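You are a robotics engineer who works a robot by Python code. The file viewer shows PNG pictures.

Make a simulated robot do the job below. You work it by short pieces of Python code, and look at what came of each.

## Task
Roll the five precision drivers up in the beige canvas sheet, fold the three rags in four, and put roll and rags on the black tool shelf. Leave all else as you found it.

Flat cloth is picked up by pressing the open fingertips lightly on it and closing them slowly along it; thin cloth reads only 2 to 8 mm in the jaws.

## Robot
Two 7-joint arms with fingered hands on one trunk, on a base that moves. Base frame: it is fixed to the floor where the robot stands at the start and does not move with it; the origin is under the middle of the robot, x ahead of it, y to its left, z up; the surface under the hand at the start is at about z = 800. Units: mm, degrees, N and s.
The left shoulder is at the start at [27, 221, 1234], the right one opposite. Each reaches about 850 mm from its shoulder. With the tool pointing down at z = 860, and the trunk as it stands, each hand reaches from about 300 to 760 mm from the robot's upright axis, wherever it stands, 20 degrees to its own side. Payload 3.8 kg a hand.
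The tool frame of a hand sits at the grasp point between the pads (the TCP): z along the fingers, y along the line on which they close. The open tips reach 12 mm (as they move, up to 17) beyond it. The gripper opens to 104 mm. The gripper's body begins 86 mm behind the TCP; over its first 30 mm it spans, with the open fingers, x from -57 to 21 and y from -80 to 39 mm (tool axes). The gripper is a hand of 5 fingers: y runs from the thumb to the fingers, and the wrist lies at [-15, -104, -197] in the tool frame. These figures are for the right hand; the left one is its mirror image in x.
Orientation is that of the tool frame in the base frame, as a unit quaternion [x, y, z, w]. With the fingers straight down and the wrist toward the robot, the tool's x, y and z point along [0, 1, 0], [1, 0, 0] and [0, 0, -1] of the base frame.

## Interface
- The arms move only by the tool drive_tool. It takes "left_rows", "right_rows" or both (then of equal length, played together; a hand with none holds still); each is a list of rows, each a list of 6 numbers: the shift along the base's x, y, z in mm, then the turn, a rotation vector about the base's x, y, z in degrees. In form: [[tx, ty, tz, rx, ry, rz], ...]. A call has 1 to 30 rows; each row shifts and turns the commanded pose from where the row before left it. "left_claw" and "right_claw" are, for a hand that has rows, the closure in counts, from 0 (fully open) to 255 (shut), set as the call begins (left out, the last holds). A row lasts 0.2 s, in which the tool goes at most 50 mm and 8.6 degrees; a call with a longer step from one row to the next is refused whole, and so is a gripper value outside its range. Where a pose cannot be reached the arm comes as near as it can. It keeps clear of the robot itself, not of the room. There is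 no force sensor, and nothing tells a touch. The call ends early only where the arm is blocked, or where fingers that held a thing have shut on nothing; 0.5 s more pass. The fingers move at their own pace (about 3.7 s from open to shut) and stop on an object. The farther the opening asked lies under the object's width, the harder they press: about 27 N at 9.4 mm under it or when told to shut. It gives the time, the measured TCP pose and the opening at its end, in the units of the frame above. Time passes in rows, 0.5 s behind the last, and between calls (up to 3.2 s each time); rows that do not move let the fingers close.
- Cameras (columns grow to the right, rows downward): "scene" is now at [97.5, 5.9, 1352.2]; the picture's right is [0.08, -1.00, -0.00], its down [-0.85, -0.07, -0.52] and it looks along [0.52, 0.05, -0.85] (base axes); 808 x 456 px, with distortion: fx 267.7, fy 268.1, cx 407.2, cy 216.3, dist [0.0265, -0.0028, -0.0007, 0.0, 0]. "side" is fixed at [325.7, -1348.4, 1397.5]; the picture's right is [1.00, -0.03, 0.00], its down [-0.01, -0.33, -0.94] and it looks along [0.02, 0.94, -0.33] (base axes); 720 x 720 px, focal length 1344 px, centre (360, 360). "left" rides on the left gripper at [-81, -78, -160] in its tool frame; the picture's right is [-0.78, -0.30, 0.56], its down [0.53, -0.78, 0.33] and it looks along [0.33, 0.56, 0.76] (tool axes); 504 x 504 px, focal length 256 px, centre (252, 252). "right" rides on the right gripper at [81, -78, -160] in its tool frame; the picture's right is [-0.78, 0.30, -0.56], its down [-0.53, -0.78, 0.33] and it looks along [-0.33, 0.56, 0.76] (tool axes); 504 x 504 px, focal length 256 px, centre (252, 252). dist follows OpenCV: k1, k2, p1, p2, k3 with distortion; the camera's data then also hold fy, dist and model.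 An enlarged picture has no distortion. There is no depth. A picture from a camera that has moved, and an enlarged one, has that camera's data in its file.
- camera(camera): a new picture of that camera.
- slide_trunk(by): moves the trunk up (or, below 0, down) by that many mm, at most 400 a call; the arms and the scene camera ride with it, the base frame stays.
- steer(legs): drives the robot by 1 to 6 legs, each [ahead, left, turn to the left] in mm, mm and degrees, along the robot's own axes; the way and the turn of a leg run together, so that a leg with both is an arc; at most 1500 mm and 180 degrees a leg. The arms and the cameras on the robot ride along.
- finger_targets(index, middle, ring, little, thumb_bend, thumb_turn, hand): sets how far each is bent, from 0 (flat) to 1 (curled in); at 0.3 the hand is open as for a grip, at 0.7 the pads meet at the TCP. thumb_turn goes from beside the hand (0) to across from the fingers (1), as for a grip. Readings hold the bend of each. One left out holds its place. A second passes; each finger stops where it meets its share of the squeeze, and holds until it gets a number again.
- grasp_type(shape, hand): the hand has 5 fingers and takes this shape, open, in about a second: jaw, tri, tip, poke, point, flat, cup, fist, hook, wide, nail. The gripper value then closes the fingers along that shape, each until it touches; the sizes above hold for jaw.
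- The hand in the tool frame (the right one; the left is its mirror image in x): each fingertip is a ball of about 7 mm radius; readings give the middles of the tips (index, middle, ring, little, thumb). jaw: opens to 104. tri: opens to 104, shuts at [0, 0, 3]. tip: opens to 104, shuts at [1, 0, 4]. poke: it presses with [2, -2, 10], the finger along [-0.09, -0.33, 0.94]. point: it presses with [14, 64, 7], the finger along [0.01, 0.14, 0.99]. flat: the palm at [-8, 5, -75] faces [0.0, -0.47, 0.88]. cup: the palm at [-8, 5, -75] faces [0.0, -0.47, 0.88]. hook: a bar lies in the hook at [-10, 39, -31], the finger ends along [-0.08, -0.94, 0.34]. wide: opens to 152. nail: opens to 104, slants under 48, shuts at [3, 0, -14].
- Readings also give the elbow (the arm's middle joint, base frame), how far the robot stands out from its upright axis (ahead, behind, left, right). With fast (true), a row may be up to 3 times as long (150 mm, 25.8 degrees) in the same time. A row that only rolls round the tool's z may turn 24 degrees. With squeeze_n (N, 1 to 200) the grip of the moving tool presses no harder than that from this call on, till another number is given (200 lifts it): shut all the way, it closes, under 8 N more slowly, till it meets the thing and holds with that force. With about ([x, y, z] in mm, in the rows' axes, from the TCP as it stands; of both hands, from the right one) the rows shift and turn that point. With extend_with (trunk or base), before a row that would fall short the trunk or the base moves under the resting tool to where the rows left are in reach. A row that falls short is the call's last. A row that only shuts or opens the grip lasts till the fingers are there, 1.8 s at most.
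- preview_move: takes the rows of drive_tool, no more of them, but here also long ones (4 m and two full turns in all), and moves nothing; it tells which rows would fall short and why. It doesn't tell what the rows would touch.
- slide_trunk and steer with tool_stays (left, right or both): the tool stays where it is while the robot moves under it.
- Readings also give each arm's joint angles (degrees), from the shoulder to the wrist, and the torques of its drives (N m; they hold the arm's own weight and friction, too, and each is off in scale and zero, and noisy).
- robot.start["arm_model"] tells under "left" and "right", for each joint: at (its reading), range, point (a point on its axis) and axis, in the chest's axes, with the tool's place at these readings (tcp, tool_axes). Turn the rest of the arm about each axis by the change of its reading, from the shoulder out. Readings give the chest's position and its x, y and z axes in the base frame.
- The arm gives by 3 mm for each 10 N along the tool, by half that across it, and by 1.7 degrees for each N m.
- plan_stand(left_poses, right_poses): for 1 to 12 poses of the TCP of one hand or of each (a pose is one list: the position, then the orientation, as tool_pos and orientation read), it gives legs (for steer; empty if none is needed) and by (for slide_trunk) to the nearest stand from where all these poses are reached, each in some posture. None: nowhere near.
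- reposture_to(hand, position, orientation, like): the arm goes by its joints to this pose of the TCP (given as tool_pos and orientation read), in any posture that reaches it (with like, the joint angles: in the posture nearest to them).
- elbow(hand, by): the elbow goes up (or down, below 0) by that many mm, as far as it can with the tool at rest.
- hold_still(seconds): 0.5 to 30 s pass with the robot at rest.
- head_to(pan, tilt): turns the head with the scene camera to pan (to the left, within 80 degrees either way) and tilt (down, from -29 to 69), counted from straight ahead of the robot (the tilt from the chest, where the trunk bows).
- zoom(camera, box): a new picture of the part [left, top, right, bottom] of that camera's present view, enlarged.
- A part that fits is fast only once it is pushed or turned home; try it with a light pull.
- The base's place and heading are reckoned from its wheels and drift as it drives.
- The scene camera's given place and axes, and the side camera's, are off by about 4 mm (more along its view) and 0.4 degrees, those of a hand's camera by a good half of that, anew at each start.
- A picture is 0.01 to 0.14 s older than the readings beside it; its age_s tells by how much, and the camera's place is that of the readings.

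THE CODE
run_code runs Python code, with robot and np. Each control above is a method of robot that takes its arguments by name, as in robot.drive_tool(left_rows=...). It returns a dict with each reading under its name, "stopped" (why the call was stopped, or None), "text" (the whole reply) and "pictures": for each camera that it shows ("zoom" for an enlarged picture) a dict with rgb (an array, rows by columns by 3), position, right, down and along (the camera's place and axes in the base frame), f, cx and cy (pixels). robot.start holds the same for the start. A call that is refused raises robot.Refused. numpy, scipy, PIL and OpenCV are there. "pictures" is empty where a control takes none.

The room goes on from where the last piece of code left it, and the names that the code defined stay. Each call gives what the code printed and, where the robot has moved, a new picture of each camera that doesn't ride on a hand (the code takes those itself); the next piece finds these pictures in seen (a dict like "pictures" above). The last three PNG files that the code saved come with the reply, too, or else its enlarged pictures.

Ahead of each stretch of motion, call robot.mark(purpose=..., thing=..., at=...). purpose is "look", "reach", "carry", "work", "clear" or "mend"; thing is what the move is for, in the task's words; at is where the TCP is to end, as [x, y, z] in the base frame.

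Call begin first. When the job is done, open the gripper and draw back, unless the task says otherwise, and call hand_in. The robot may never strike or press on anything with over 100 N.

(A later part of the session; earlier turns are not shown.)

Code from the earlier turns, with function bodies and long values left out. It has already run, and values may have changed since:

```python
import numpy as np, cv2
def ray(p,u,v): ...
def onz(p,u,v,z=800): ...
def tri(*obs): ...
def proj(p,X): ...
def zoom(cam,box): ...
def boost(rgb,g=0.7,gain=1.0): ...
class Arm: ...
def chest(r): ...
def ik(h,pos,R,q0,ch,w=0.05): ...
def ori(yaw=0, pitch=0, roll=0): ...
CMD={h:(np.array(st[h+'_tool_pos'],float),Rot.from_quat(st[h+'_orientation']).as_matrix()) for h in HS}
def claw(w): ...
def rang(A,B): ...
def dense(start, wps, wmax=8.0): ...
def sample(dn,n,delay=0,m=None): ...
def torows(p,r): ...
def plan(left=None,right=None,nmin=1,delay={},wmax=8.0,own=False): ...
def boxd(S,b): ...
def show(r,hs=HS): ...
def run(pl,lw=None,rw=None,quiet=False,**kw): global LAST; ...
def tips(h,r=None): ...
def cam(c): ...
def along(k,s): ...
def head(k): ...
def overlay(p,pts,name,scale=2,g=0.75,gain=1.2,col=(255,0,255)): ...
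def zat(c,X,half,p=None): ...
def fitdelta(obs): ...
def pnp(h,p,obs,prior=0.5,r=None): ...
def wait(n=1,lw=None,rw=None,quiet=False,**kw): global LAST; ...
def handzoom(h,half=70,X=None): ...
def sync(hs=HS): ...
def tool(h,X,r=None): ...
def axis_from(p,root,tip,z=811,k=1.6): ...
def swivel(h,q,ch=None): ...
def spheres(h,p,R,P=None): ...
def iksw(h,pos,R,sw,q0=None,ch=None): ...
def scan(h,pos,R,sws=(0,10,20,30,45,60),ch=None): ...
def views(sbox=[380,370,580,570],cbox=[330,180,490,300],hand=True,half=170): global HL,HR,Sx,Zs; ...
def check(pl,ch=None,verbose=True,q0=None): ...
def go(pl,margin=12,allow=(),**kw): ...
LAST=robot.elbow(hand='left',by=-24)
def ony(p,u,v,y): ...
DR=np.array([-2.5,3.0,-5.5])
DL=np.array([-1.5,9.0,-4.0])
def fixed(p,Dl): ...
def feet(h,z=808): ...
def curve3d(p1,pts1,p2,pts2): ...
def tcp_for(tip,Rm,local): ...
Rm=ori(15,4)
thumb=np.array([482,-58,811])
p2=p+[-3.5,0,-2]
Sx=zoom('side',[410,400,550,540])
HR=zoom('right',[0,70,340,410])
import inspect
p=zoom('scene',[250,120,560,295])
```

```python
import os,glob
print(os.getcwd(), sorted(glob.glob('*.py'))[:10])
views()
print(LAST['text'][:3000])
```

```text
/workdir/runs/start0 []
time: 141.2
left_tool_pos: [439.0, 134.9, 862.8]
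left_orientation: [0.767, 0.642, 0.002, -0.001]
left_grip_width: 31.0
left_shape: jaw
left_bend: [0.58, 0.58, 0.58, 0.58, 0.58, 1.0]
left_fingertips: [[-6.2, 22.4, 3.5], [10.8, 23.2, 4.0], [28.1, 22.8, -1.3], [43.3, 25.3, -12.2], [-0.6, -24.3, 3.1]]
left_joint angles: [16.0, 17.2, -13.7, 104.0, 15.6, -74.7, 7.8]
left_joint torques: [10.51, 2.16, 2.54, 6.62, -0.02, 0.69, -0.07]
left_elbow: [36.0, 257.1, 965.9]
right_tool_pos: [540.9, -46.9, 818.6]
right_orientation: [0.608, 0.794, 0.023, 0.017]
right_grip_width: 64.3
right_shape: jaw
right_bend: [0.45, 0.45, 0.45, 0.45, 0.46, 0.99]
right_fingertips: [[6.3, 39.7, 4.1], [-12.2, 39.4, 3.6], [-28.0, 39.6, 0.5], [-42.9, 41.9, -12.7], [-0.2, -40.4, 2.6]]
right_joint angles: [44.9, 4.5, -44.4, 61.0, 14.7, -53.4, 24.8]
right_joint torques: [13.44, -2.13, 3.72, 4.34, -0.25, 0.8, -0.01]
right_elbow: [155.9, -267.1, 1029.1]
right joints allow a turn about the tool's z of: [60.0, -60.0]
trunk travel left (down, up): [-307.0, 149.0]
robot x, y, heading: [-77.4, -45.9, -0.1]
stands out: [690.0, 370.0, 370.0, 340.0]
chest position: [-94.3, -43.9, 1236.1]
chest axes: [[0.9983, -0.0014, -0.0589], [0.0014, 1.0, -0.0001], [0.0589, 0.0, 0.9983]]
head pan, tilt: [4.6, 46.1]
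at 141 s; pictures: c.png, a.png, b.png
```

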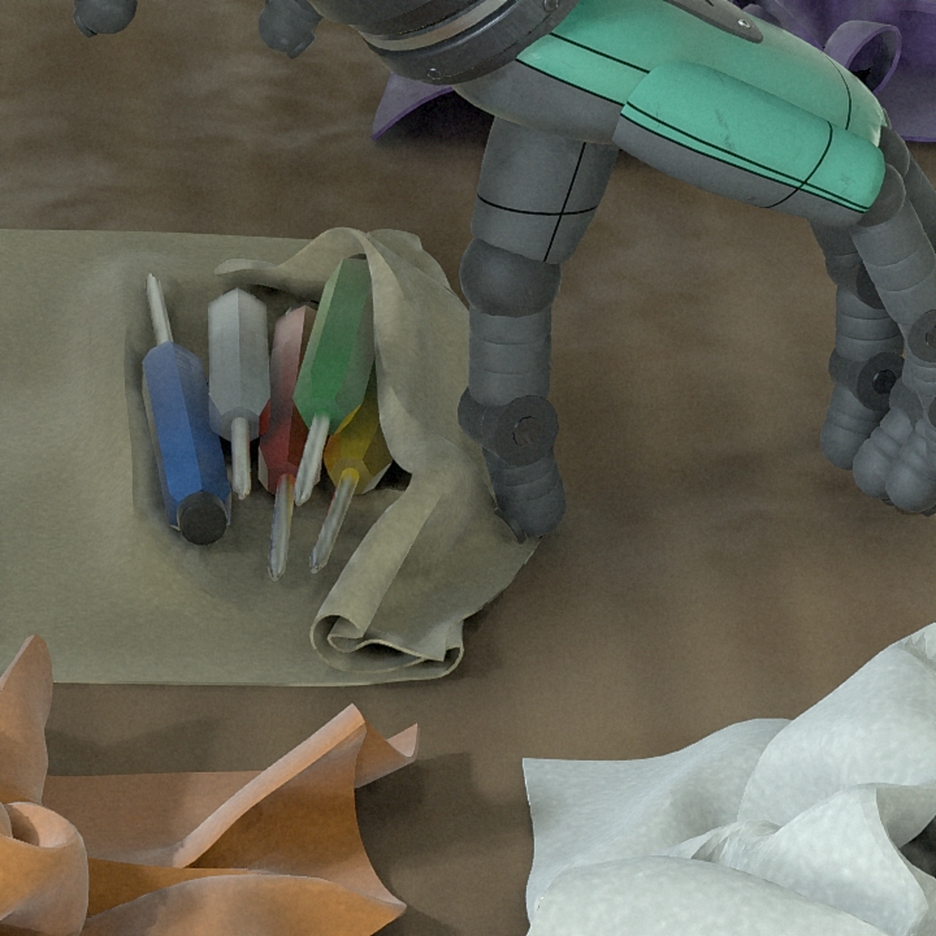

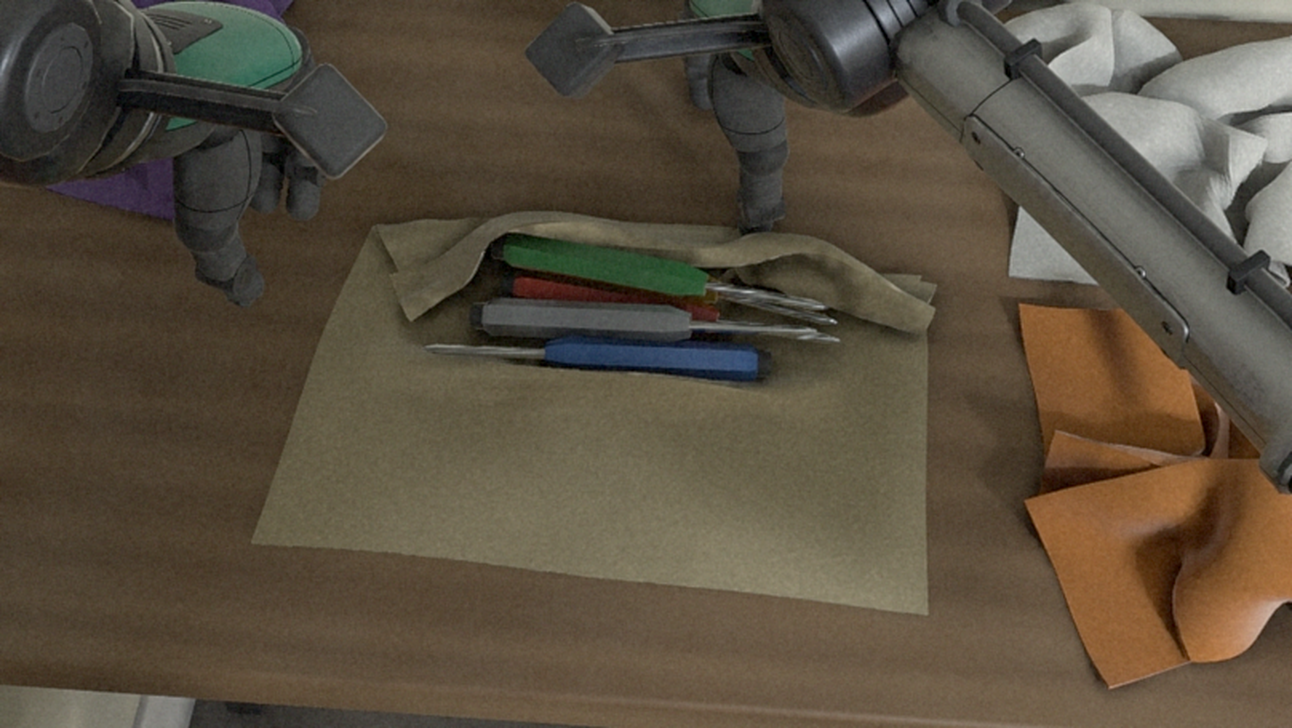

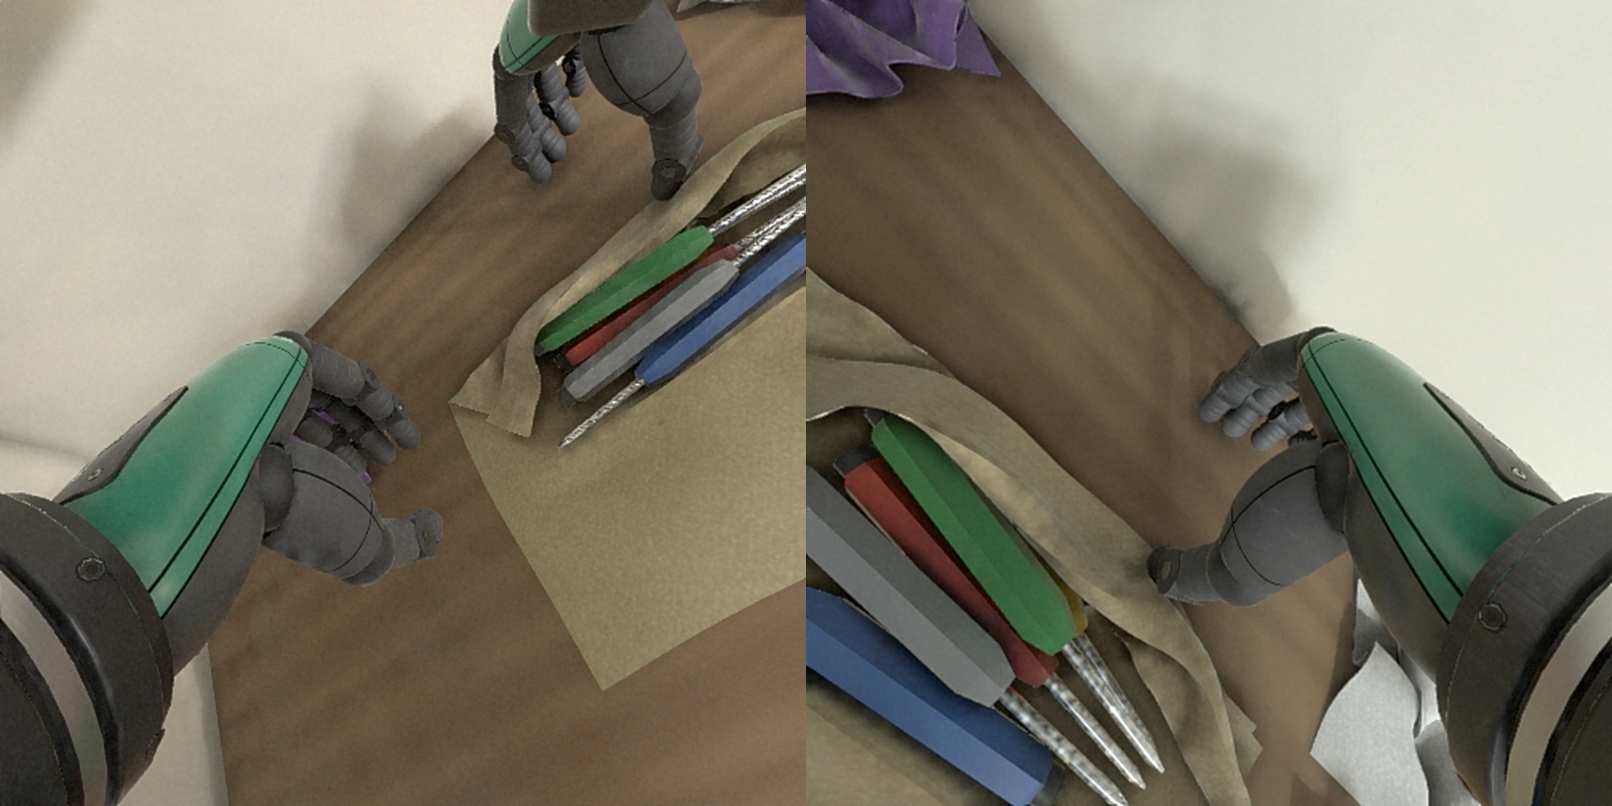

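```python
p0,R0=CMD['right']
tgt=p0+np.array([47,-3,0.0])
robot.mark(purpose='mend',thing='beige canvas sheet',at=[float(x) for x in tgt])
pl=plan(right=[(tgt,None,7)])
r=go(pl,rw=42)
print(tips('right'))
views(sbox=[390,370,620,600],cbox=[320,165,500,295])
```

```text
right end q [ 54.8  -2.7 -43.1  38.4  19.  -43.4  18.4] elbow [ 185.9 -231.6 1069.5]
rows 8 {'hands': (58, (14, 14), 0), 'right back': (16, 5, 8)} {}
t 143.4 stopped None chest [-94.2, -44.0, 1235.7]
right [588.6 -49.5 819.1] err [-0.2  1.2  3.8] 0.5 w 47.5 elbow [190.1, -235.0, 1072.3] q [55.8, -1.8, -46.0, 39.2, 21.6, -44.3, 19.5] tq [14.57, -1.16, 3.24, 4.0, -0.06, 0.7, -0.04]
    tips [[5.8, 28.1, 4.0], [-11.4, 28.2, 3.8], [-27.5, 27.7, -0.2], [-42.6, 29.6, -11.6], [-2.4, -36.1, 3.1]]
[[614.4 -36.5 816.8]
 [619.  -53.1 817. ]
 [622.5 -68.8 821. ]
 [627.5 -83.1 832.4]
 [554.6 -61.2 813.8]]
at 144 s; pictures: scene, side, c.png, a.png, b.png
```

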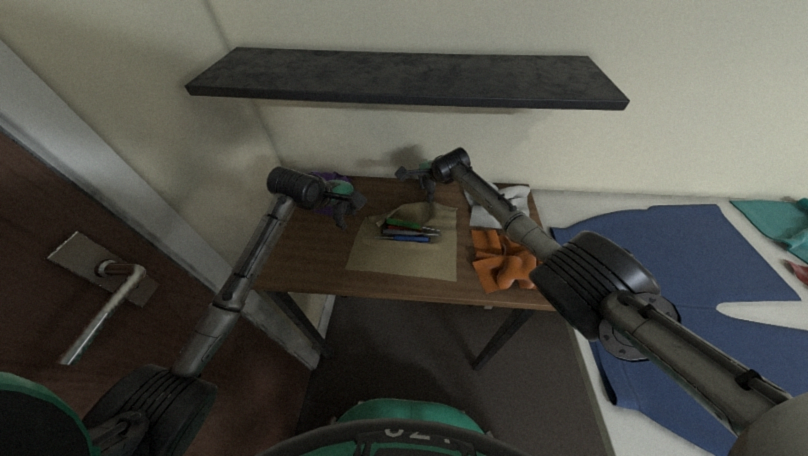

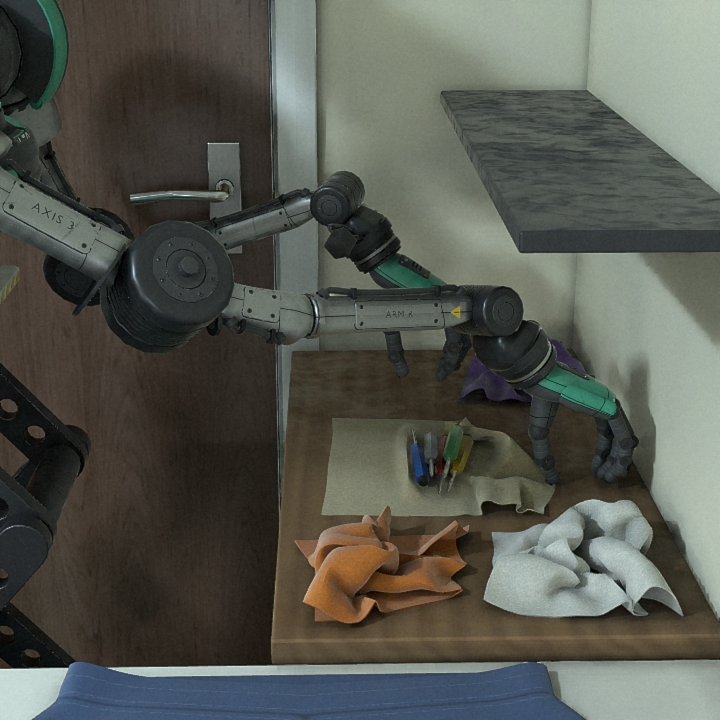

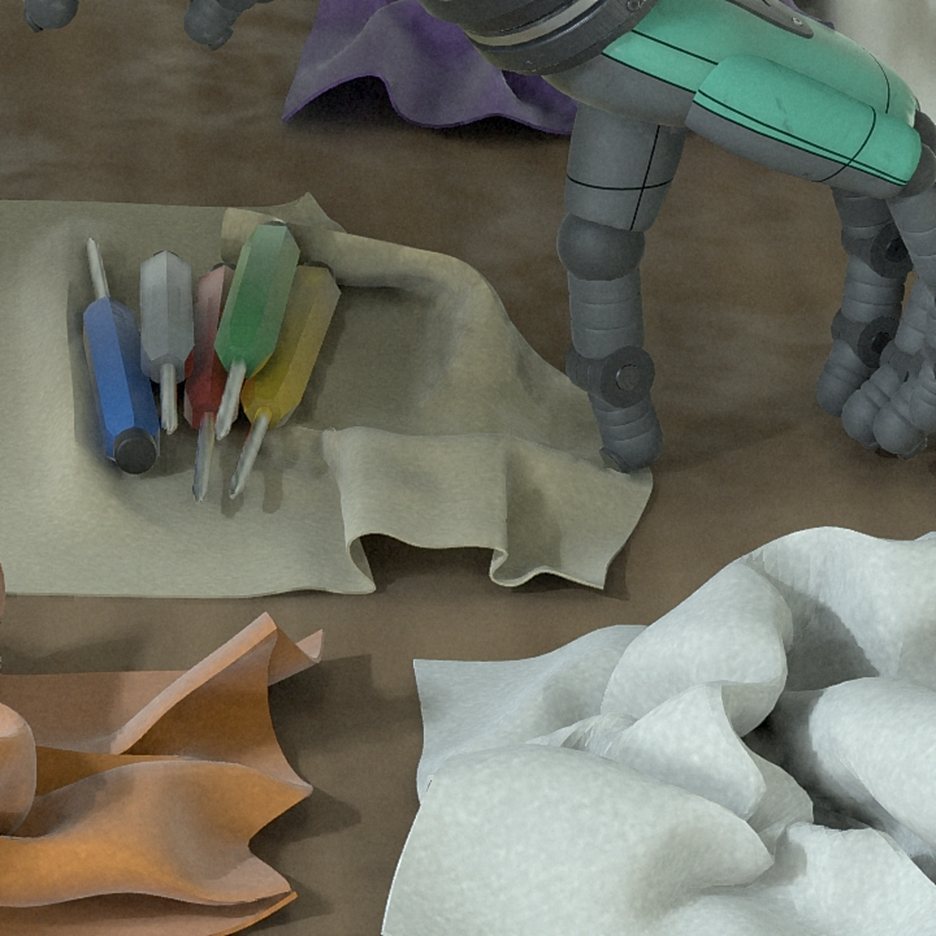

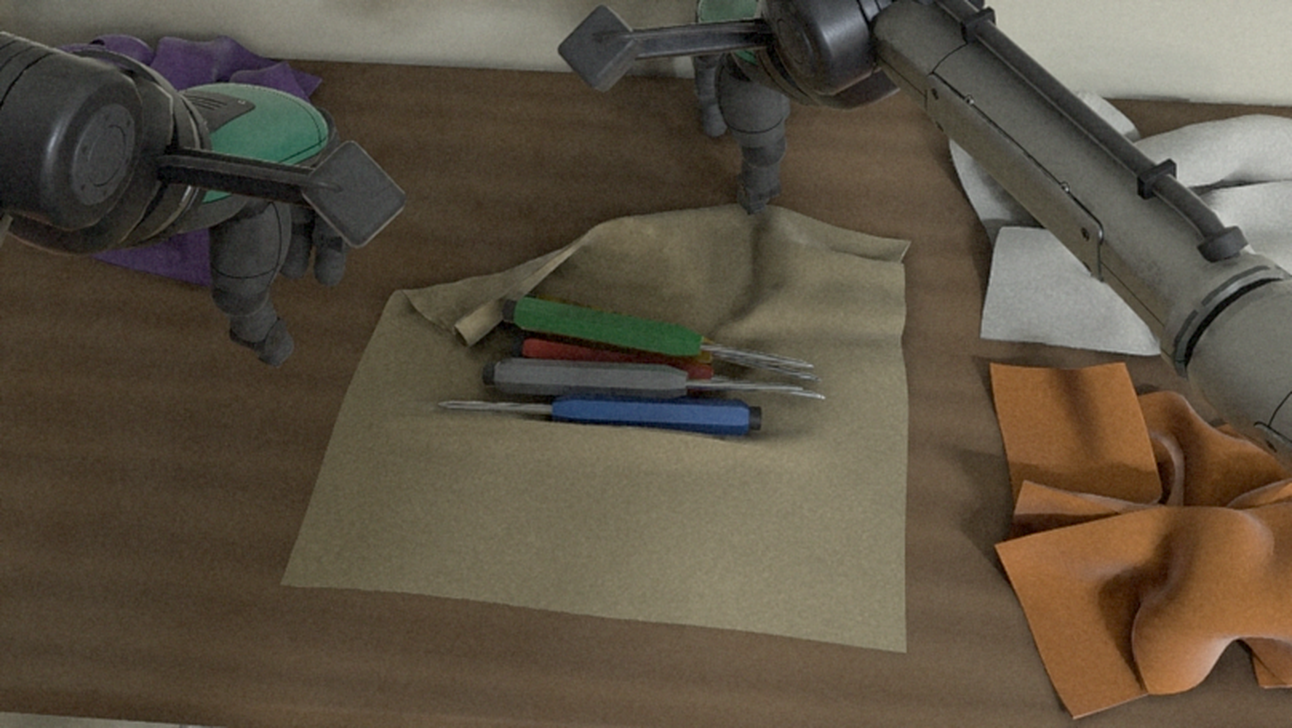

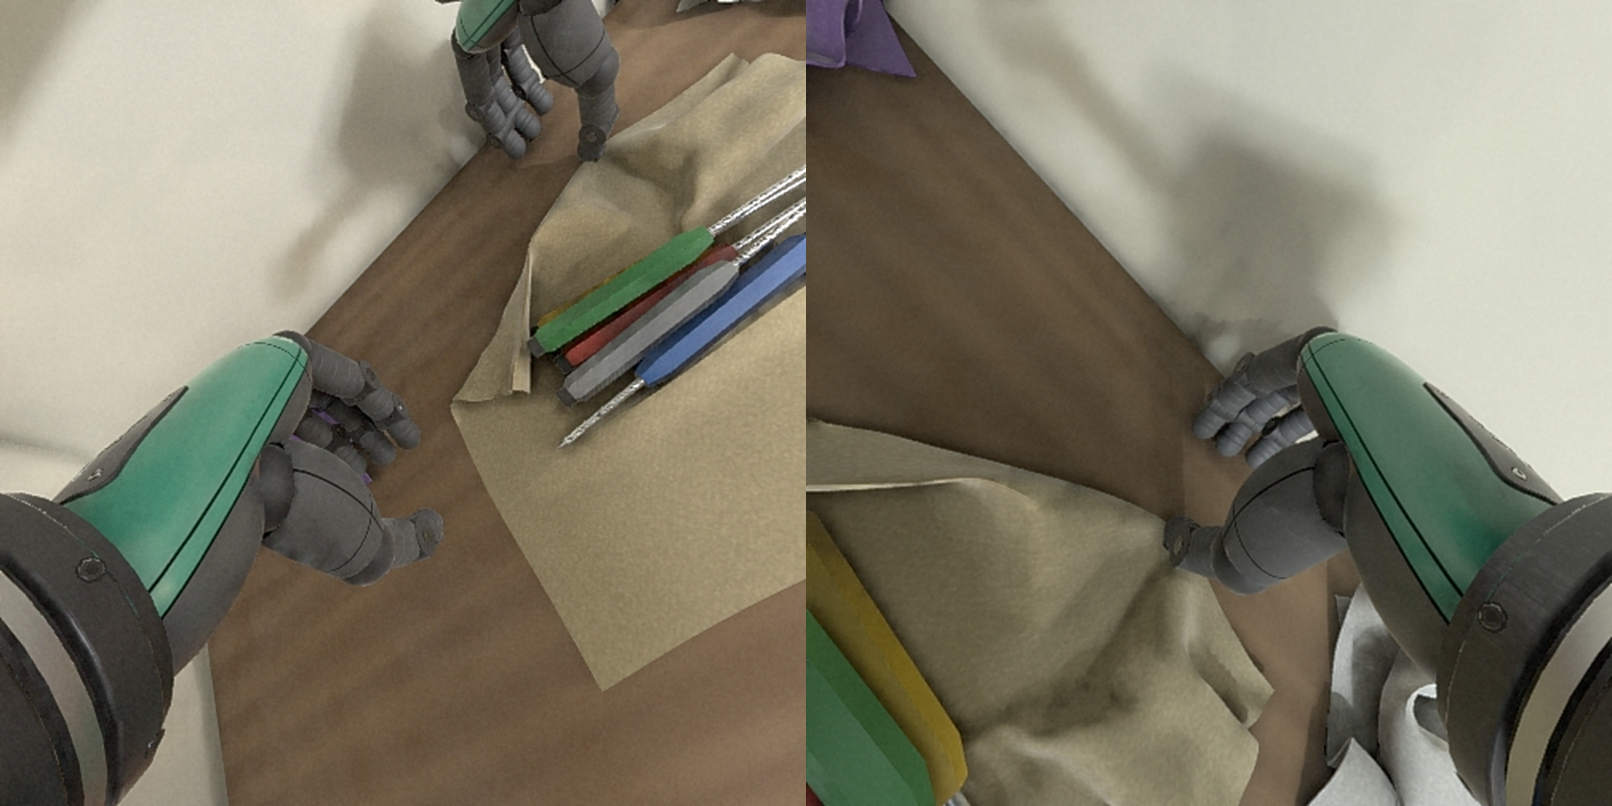

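```python
ps=zat('scene',[500,60,805],22)
pl_=zat('left',[500,60,805],70)
pd=zat('side',[500,60,805],55)
for n,p in [('s',ps),('l',pl_),('d',pd)]:
    print(n,p['rgb'].shape,p['f'])
import cv2
from PIL import Image
def grid(p,name,xs,ys,z=800,scale=1,g=0.7,gain=1.15,step=None):
    im=(np.clip((p['rgb']/255.)**g*gain,0,1)*255).astype(np.uint8).copy()
    if scale!=1: im=cv2.resize(im,None,fx=scale,fy=scale,interpolation=cv2.INTER_CUBIC)
    for x in xs:
        for y in ys:
            u,v=proj(p,np.array([x,y,z],float))[:2]
            u*=scale;v*=scale
            if 0<=u<im.shape[1] and 0<=v<im.shape[0]:
                cv2.circle(im,(int(u),int(v)),2,(255,0,255),-1)
                cv2.putText(im,f'{x},{y}',(int(u)+3,int(v)-3),cv2.FONT_HERSHEY_SIMPLEX,0.33,(255,255,0),1,cv2.LINE_AA)
    Image.fromarray(im).save(name)
grid(ps,'a.png',range(440,600,20),range(-20,160,20),z=802,scale=1.6)
grid(fixed(pl_,DL),'b.png',range(440,600,20),range(-20,160,20),z=802,scale=2)
grid(pd,'c.png',range(440,600,20),range(-20,160,40),z=802,scale=1.3)
```

```text
s (455, 808, 3) 2773.7
l (504, 504, 3) 921.0
d (720, 720, 3) 8794.1
Traceback (most recent call last):
  File "code64", line 19, in <module>
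    grid(ps,'a.png',range(440,600,20),range(-20,160,20),z=802,scale=1.6)
    ~~~~^^^^^^^^^^^^^^^^^^^^^^^^^^^^^^^^^^^^^^^^^^^^^^^^^^^^^^^^^^^^^^^^
  File "code64", line 13, in grid
    u,v=proj(p,np.array([x,y,z],float))[:2]
    ^^^
ValueError: not enough values to unpack (expected 2, got 1)
at 144 s; pictures: 326_zoom.png, 328_zoom.png, 330_zoom.png
```

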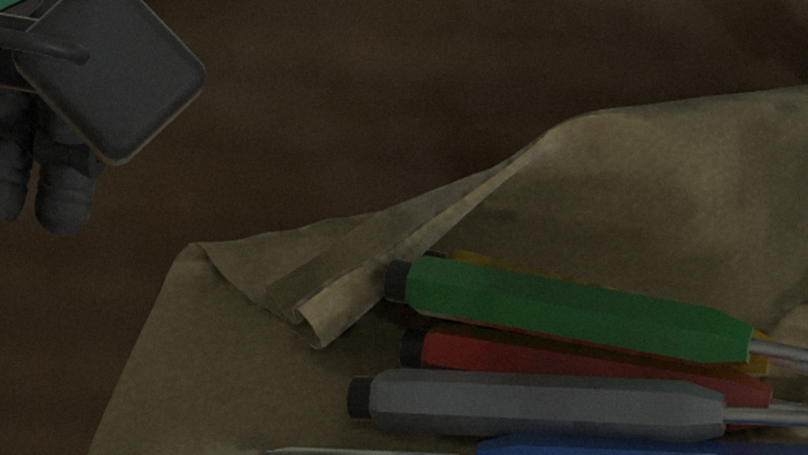

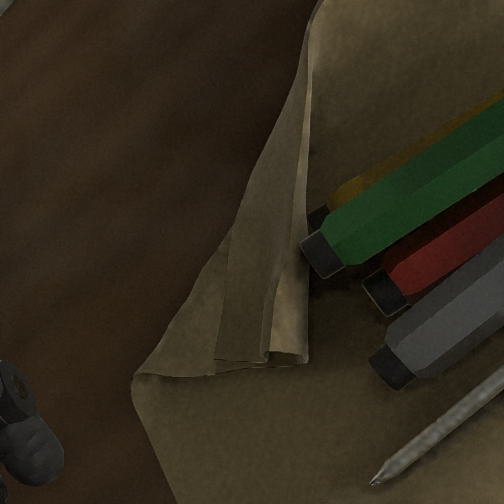

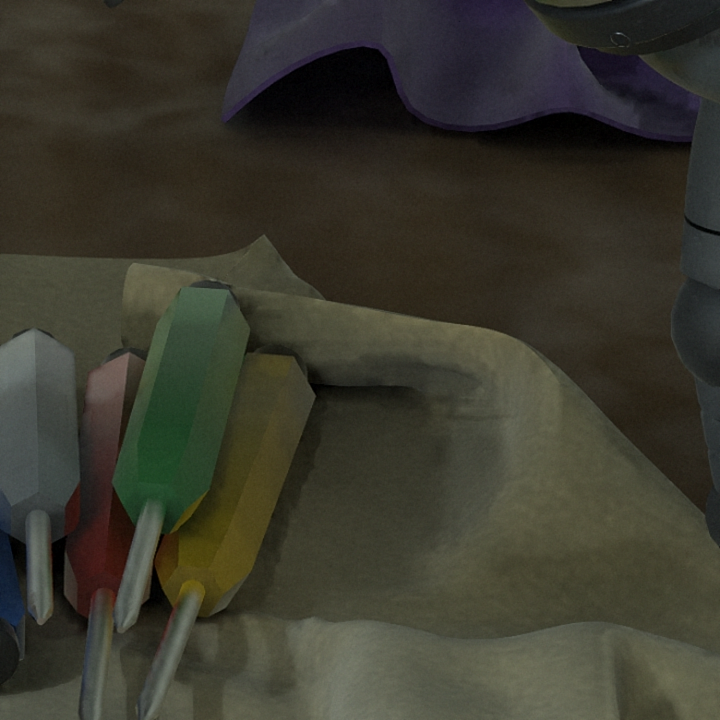

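```python
def pj(p,X):
    return np.array(proj(p,np.array(X,float))).reshape(-1)[:2]
def grid(p,name,xs,ys,z=800,scale=1,g=0.7,gain=1.15):
    im=(np.clip((p['rgb']/255.)**g*gain,0,1)*255).astype(np.uint8).copy()
    if scale!=1: im=cv2.resize(im,None,fx=scale,fy=scale,interpolation=cv2.INTER_CUBIC)
    for x in xs:
        for y in ys:
            u,v=pj(p,[x,y,z])*scale
            if 0<=u<im.shape[1] and 0<=v<im.shape[0]:
                cv2.circle(im,(int(u),int(v)),2,(255,0,255),-1)
                cv2.putText(im,f'{x},{y}',(int(u)+3,int(v)-3),cv2.FONT_HERSHEY_SIMPLEX,0.36,(255,255,0),1,cv2.LINE_AA)
    Image.fromarray(im).save(name)
plf=fixed(pl_,DL)
print('fold end',tri((ps,192,243),(plf,134,376),(pd,265,236)))
print('pleat tip',tri((ps,320,348),(plf,308,362)))
print('pleat top',tri((ps,298,306),(plf,270,350),(pd,130,264)))
print('corner',tri((ps,266,290),(plf,217,358)))
print('apex',tri((ps,570,118),(plf,318,5),(pd,510,335)))
grid(ps,'a.png',range(440,600,20),range(-20,160,20),z=802,scale=1.6)
grid(plf,'b.png',range(440,600,20),range(-20,160,20),z=802,scale=2)
```

```text
fold end (array([489.4, 114.9, 806.6]), [0.2, 0.8, 0.6])
pleat tip (array([464. ,  77.9, 796.9]), [0.3, 0.3])
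pleat top (array([462.6,  82.1, 815.1]), [0.8, 1.0, 1.2])
corner (array([484.2,  95.4, 794.8]), [0.1, 0.1])
apex (array([520.7,  16.3, 828.9]), [0.6, 1.3, 1.4])
at 144 s; pictures: a.png, b.png
```

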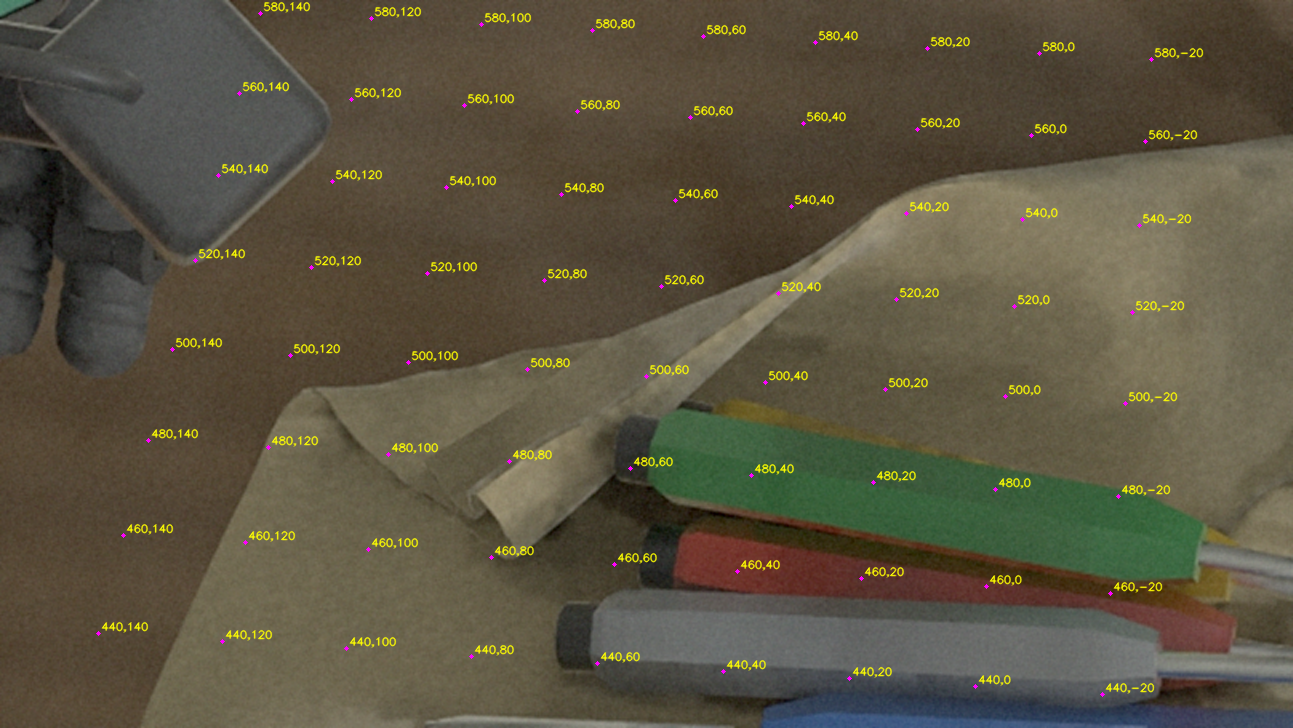

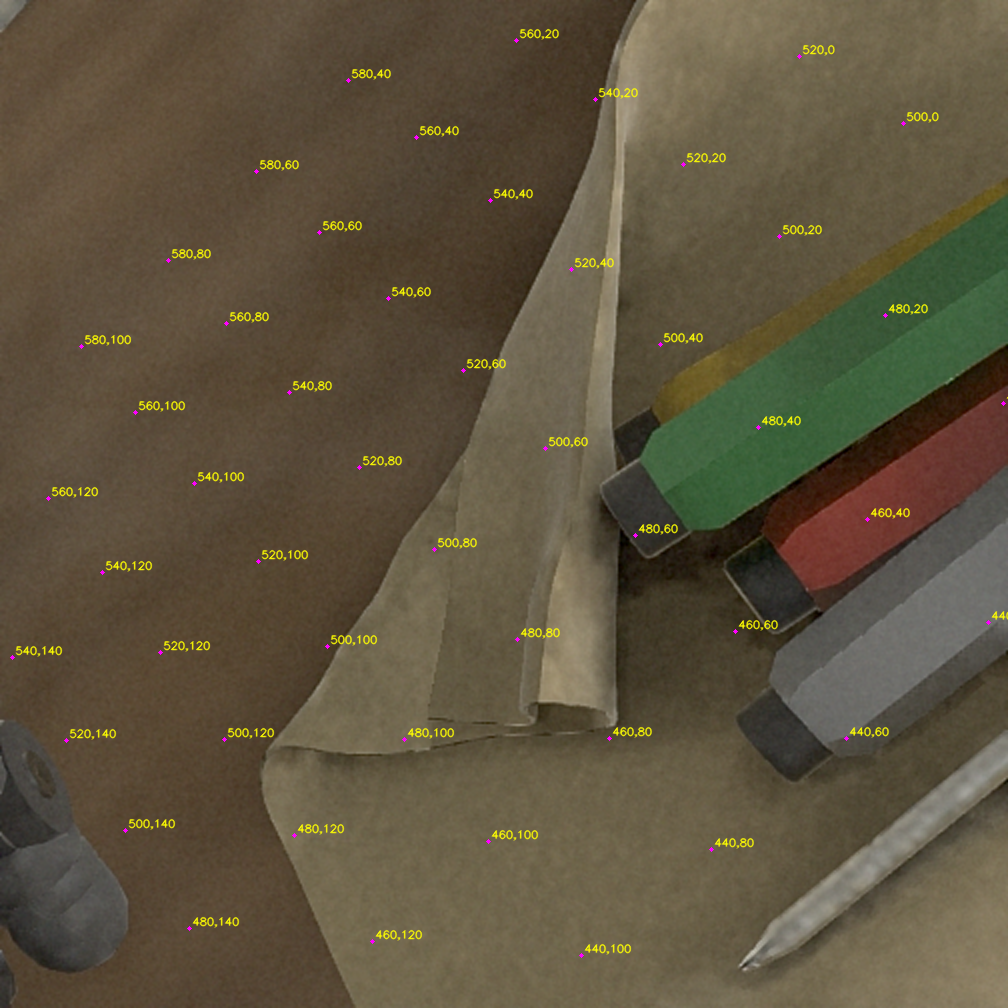

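```python
thL=np.array([-0.6,-24.3,3.1])
def T2(h,X): return np.array(X,float)-(DL if h=='left' else DR)
R1=ori(12,10); R2=ori(20,10)
a=T2('left',[501,12,0]); a[2]=817
b=T2('left',[535,58,0]); b[2]=816.5
c=T2('left',[582,103,0]); c[2]=816
A=tcp_for(a,R1,thL);B=tcp_for(b,R1,thL);C=tcp_for(c,R2,thL)
print(A,B,C)
pr,Rr=CMD['right']
pl=plan(left=[(A+[0,0,45],R1,25),(A,R1,12),(B,R1,10),(C,R2,10),(C+[-15,5,45],R2,18)],
        right=[(pr+[-3,0,25],None,12),(np.array([470,-150,900.]),ori(45,0),35),(np.array([370,-165,890.]),ori(75,0),30)],delay={'left':5},own=True)
check(pl)
for yaw in (-70,-80,-90):
    print(yaw)
    try: print(scan('left',np.array([335,95,816.]),ori(yaw,0,0)))
    except Exception as e: print(e)
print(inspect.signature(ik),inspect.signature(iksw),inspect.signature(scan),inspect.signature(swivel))
```

```text
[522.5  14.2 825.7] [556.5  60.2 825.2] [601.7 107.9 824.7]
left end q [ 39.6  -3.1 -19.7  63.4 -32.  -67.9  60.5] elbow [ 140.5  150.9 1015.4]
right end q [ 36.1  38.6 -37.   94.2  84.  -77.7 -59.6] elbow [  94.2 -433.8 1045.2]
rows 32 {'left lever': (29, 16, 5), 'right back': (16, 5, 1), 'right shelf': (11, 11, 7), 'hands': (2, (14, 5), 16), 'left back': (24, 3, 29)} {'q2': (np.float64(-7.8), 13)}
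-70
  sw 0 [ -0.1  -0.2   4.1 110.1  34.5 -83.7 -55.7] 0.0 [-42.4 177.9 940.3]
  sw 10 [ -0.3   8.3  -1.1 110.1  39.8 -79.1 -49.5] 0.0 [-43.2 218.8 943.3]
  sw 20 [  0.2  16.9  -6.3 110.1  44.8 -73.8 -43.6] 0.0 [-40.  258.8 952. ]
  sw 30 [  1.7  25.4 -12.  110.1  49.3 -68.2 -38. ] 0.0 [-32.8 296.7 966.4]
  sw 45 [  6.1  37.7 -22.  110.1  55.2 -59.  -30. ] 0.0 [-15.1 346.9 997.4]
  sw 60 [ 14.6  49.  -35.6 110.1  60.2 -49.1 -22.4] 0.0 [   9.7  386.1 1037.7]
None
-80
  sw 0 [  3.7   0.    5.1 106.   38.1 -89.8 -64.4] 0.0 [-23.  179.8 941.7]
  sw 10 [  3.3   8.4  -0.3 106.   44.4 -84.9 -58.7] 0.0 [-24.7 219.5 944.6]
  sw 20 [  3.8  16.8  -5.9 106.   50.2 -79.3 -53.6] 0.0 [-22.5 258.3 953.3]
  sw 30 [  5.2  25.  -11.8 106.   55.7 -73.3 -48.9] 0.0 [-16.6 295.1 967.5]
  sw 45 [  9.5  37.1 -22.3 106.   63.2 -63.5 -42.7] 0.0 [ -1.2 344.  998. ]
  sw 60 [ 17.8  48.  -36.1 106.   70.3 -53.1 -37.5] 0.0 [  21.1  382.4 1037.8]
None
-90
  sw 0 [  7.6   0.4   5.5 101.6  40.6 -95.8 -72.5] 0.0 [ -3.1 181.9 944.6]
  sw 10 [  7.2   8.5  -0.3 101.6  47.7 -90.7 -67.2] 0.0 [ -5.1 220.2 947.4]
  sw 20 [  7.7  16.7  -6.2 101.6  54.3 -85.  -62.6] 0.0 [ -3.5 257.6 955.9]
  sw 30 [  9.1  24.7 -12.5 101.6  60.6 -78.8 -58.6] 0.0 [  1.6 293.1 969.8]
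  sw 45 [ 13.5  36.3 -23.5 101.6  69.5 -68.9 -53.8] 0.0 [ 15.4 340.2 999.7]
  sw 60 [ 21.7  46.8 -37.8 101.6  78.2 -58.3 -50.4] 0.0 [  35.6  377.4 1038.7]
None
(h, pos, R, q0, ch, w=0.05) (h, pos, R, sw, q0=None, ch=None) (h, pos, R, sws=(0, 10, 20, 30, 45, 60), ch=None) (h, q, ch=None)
at 144 s; pictures: none, as the robot has not moved
```

```python
R1=ori(-10,10); R2=ori(0,10)
A=tcp_for(a,R1,thL);B=tcp_for(b,R1,thL);C=tcp_for(c,R2,thL)
print(A,B,C)
pl=plan(left=[(A+[0,0,45],R1,25),(A,R1,12),(B,R1,10),(C,R2,10),(C+[-20,10,45],R2,18)],
        right=[(pr+[-3,0,25],None,12),(np.array([500,-190,900.]),ori(35,0),40),(np.array([380,-190,890.]),ori(70,0),30)],delay={'left':5},own=True)
check(pl)
```

```text
[525.2   5.9 825.7] [559.2  51.9 825.2] [605.4 100.8 824.7]
left end q [ 34.4   2.5 -17.4  72.6 -15.1 -57.6  37.4] elbow [120.8 180.7 997.9]
right end q [ 34.6  40.9 -34.4  93.8  84.2 -76.1 -58.3] elbow [  85.9 -443.8 1048. ]
rows 32 {'left lever': (29, 16, 5), 'right back': (16, 5, 1), 'right shelf': (6, 11, 7), 'hands': (31, (14, 4), 16), 'left back': (19, 3, 29)} {'q2': (np.float64(-2.1), 13)}
at 144 s; pictures: none, as the robot has not moved
```

```python
pl=plan(left=[(A+[0,0,42],R1,25),(A,R1,12),(B,R1,10),(C,R2,10),(C+[-25,15,40],R2,18)],
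        right=[(pr+[-3,0,25],None,12),(np.array([490,-170,868.]),ori(35,0),40),(np.array([380,-165,875.]),ori(70,0),30)],delay={'left':5},own=True)
robot.mark(purpose='mend',thing='beige canvas sheet',at=[float(x) for x in C])
r=go(pl,rw=60)
views(sbox=[390,370,620,600],cbox=[320,165,500,295])
```

```text
left end q [ 33.1   3.1 -17.1  73.8 -14.8 -57.3  37.2] elbow [115.2 184.  993.9]
right end q [ 35.7  38.8 -38.4  92.8  82.5 -73.1 -57. ] elbow [  92.3 -434.  1043.9]
rows 32 {'left lever': (29, 16, 5), 'right back': (16, 5, 1), 'right shelf': (36, 11, 6), 'hands': (17, (14, 4), 16), 'left back': (19, 3, 28)} {'q2': (np.float64(-2.1), 15)}
t 151.3 stopped None chest [-92.9, -43.9, 1236.4]
left [579.7 115.6 864.2] err [-0.7 -0.2 -0.5] 0.1 w 31.0 elbow [133.1, 241.0, 1016.9] q [39.2, 16.1, -35.8, 74.3, -3.9, -59.6, 52.2] tq [15.21, 0.77, 3.89, 5.98, -0.5, 0.61, -0.05]
    tips [[-6.2, 22.4, 3.5], [10.8, 23.2, 4.0], [28.1, 22.8, -1.3], [43.3, 25.3, -12.2], [-0.6, -24.3, 3.1]]
right [ 380.5 -165.2  874.5] err [ 0.5 -0.2 -0.5] 0.1 w 60.1 elbow [92.8, -435.0, 1044.9] q [35.6, 39.0, -38.5, 93.0, 82.4, -72.9, -56.9] tq [13.08, 2.99, 7.59, 5.17, 0.75, 0.62, 0.06]
    tips [[6.3, 37.8, 3.6], [-10.8, 37.0, 4.3], [-28.5, 37.3, -0.7], [-42.2, 38.7, -11.7], [0.6, -38.2, 3.2]]
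at 151 s; pictures: scene, side, c.png, a.png, b.png
```

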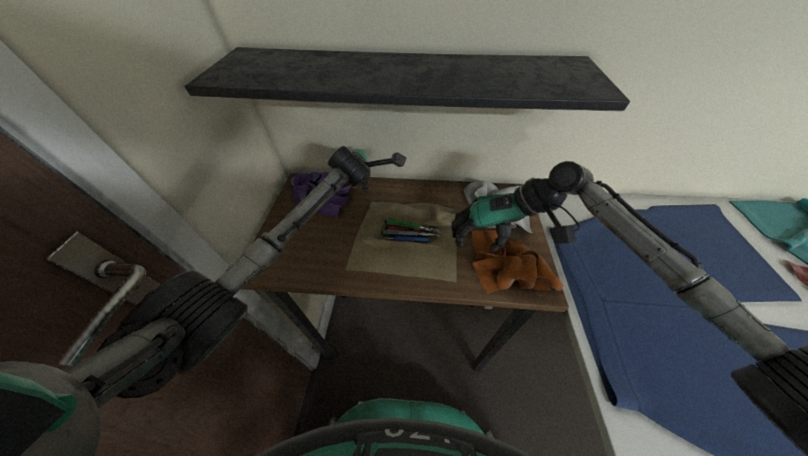

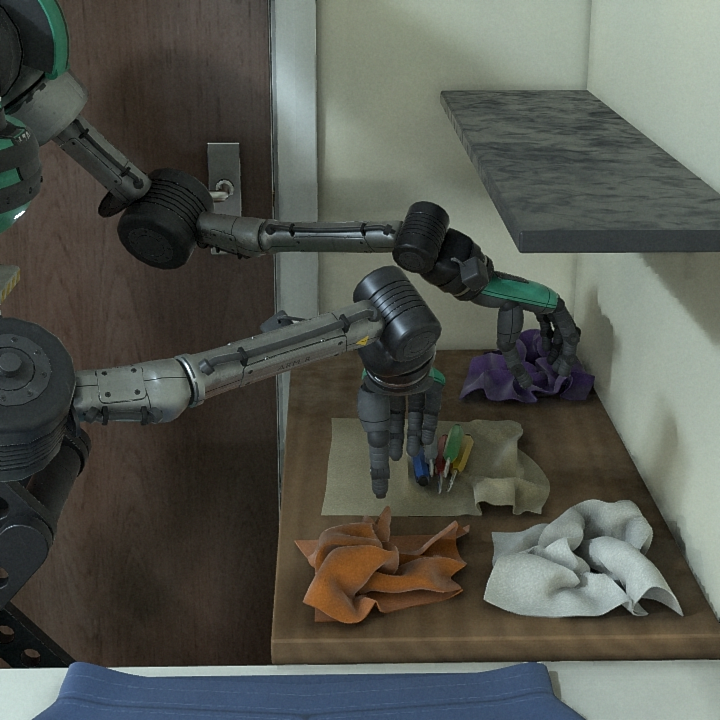

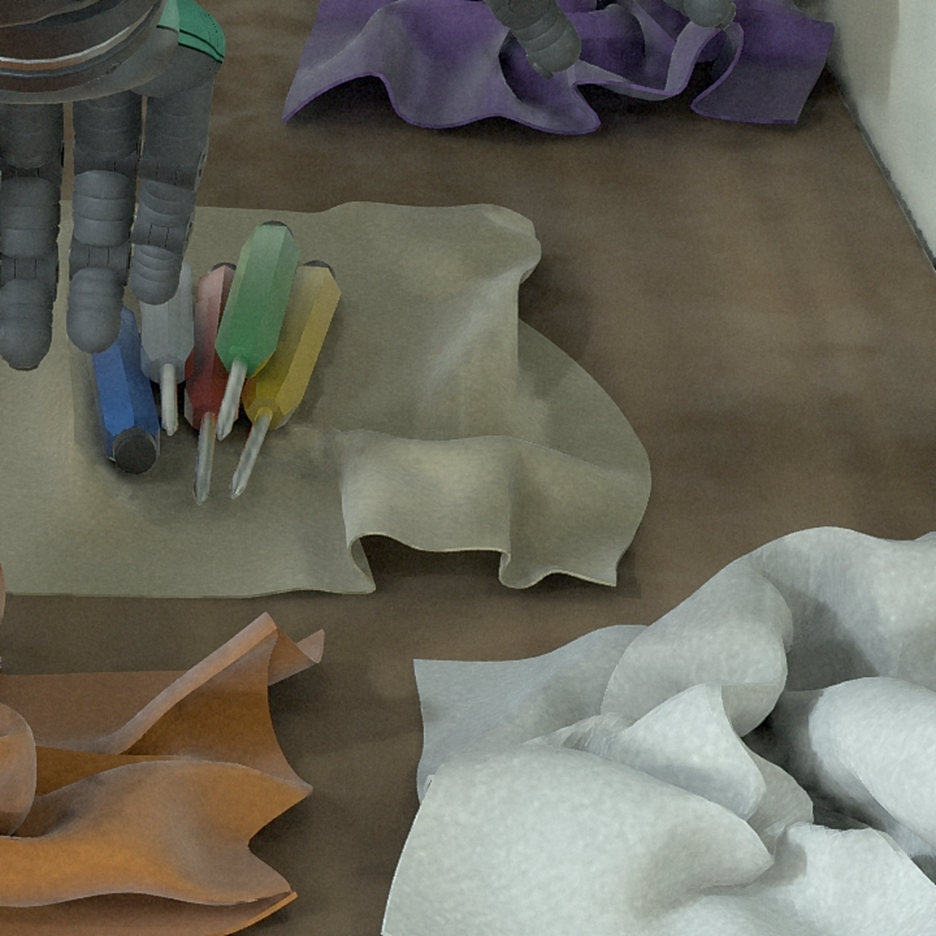

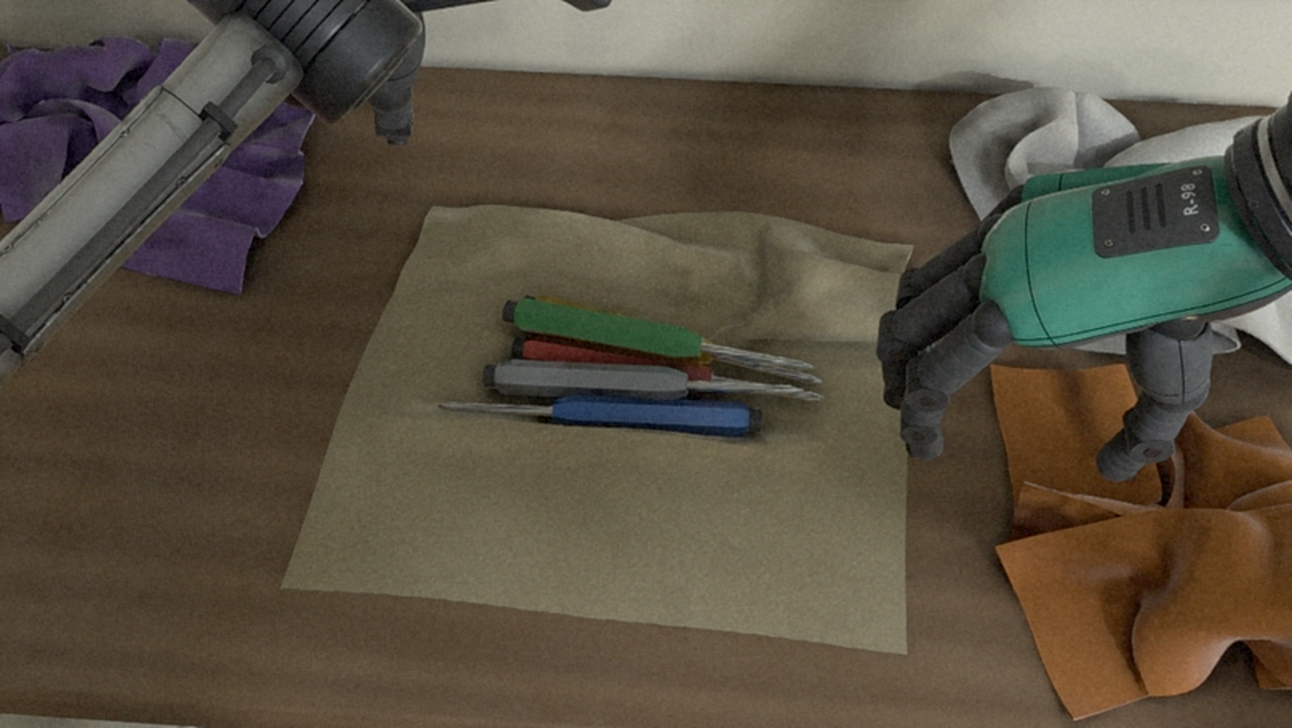

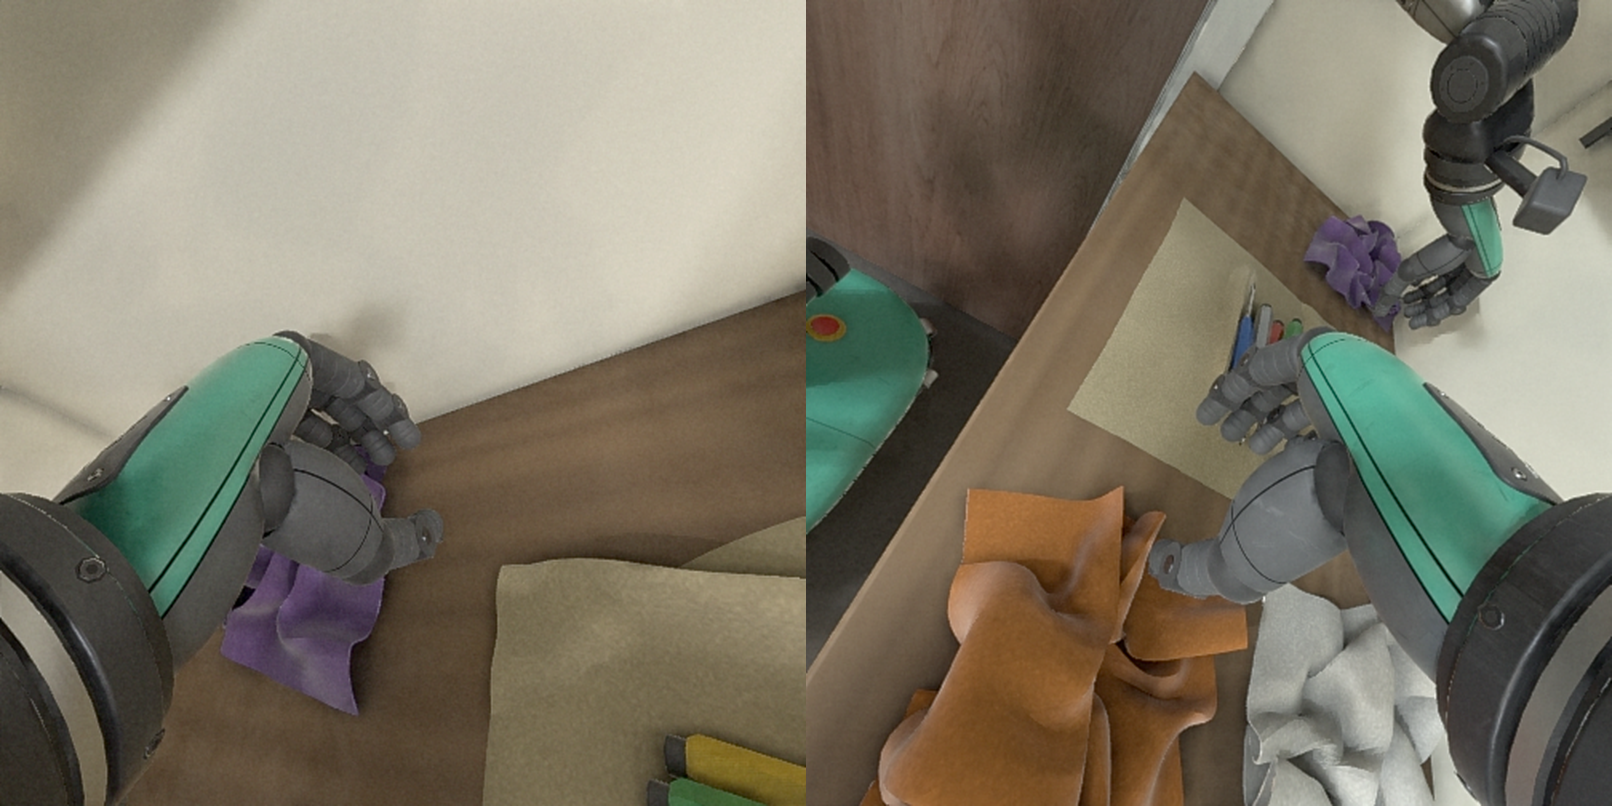

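```python
ps=zat('scene',[545,40,805],22)
pl_=zat('left',[540,50,805],110); plf=fixed(pl_,DL)
pd=zat('side',[545,40,805],50)
grid(ps,'a.png',range(500,620,20),range(-60,160,20),z=800,scale=1.6)
grid(plf,'b.png',range(500,620,20),range(-60,160,20),z=800,scale=2)
grid(pd,'c.png',range(500,620,20),range(-40,160,40),z=800,scale=1.3)
```

```text
at 151 s; pictures: a.png, b.png, c.png
```

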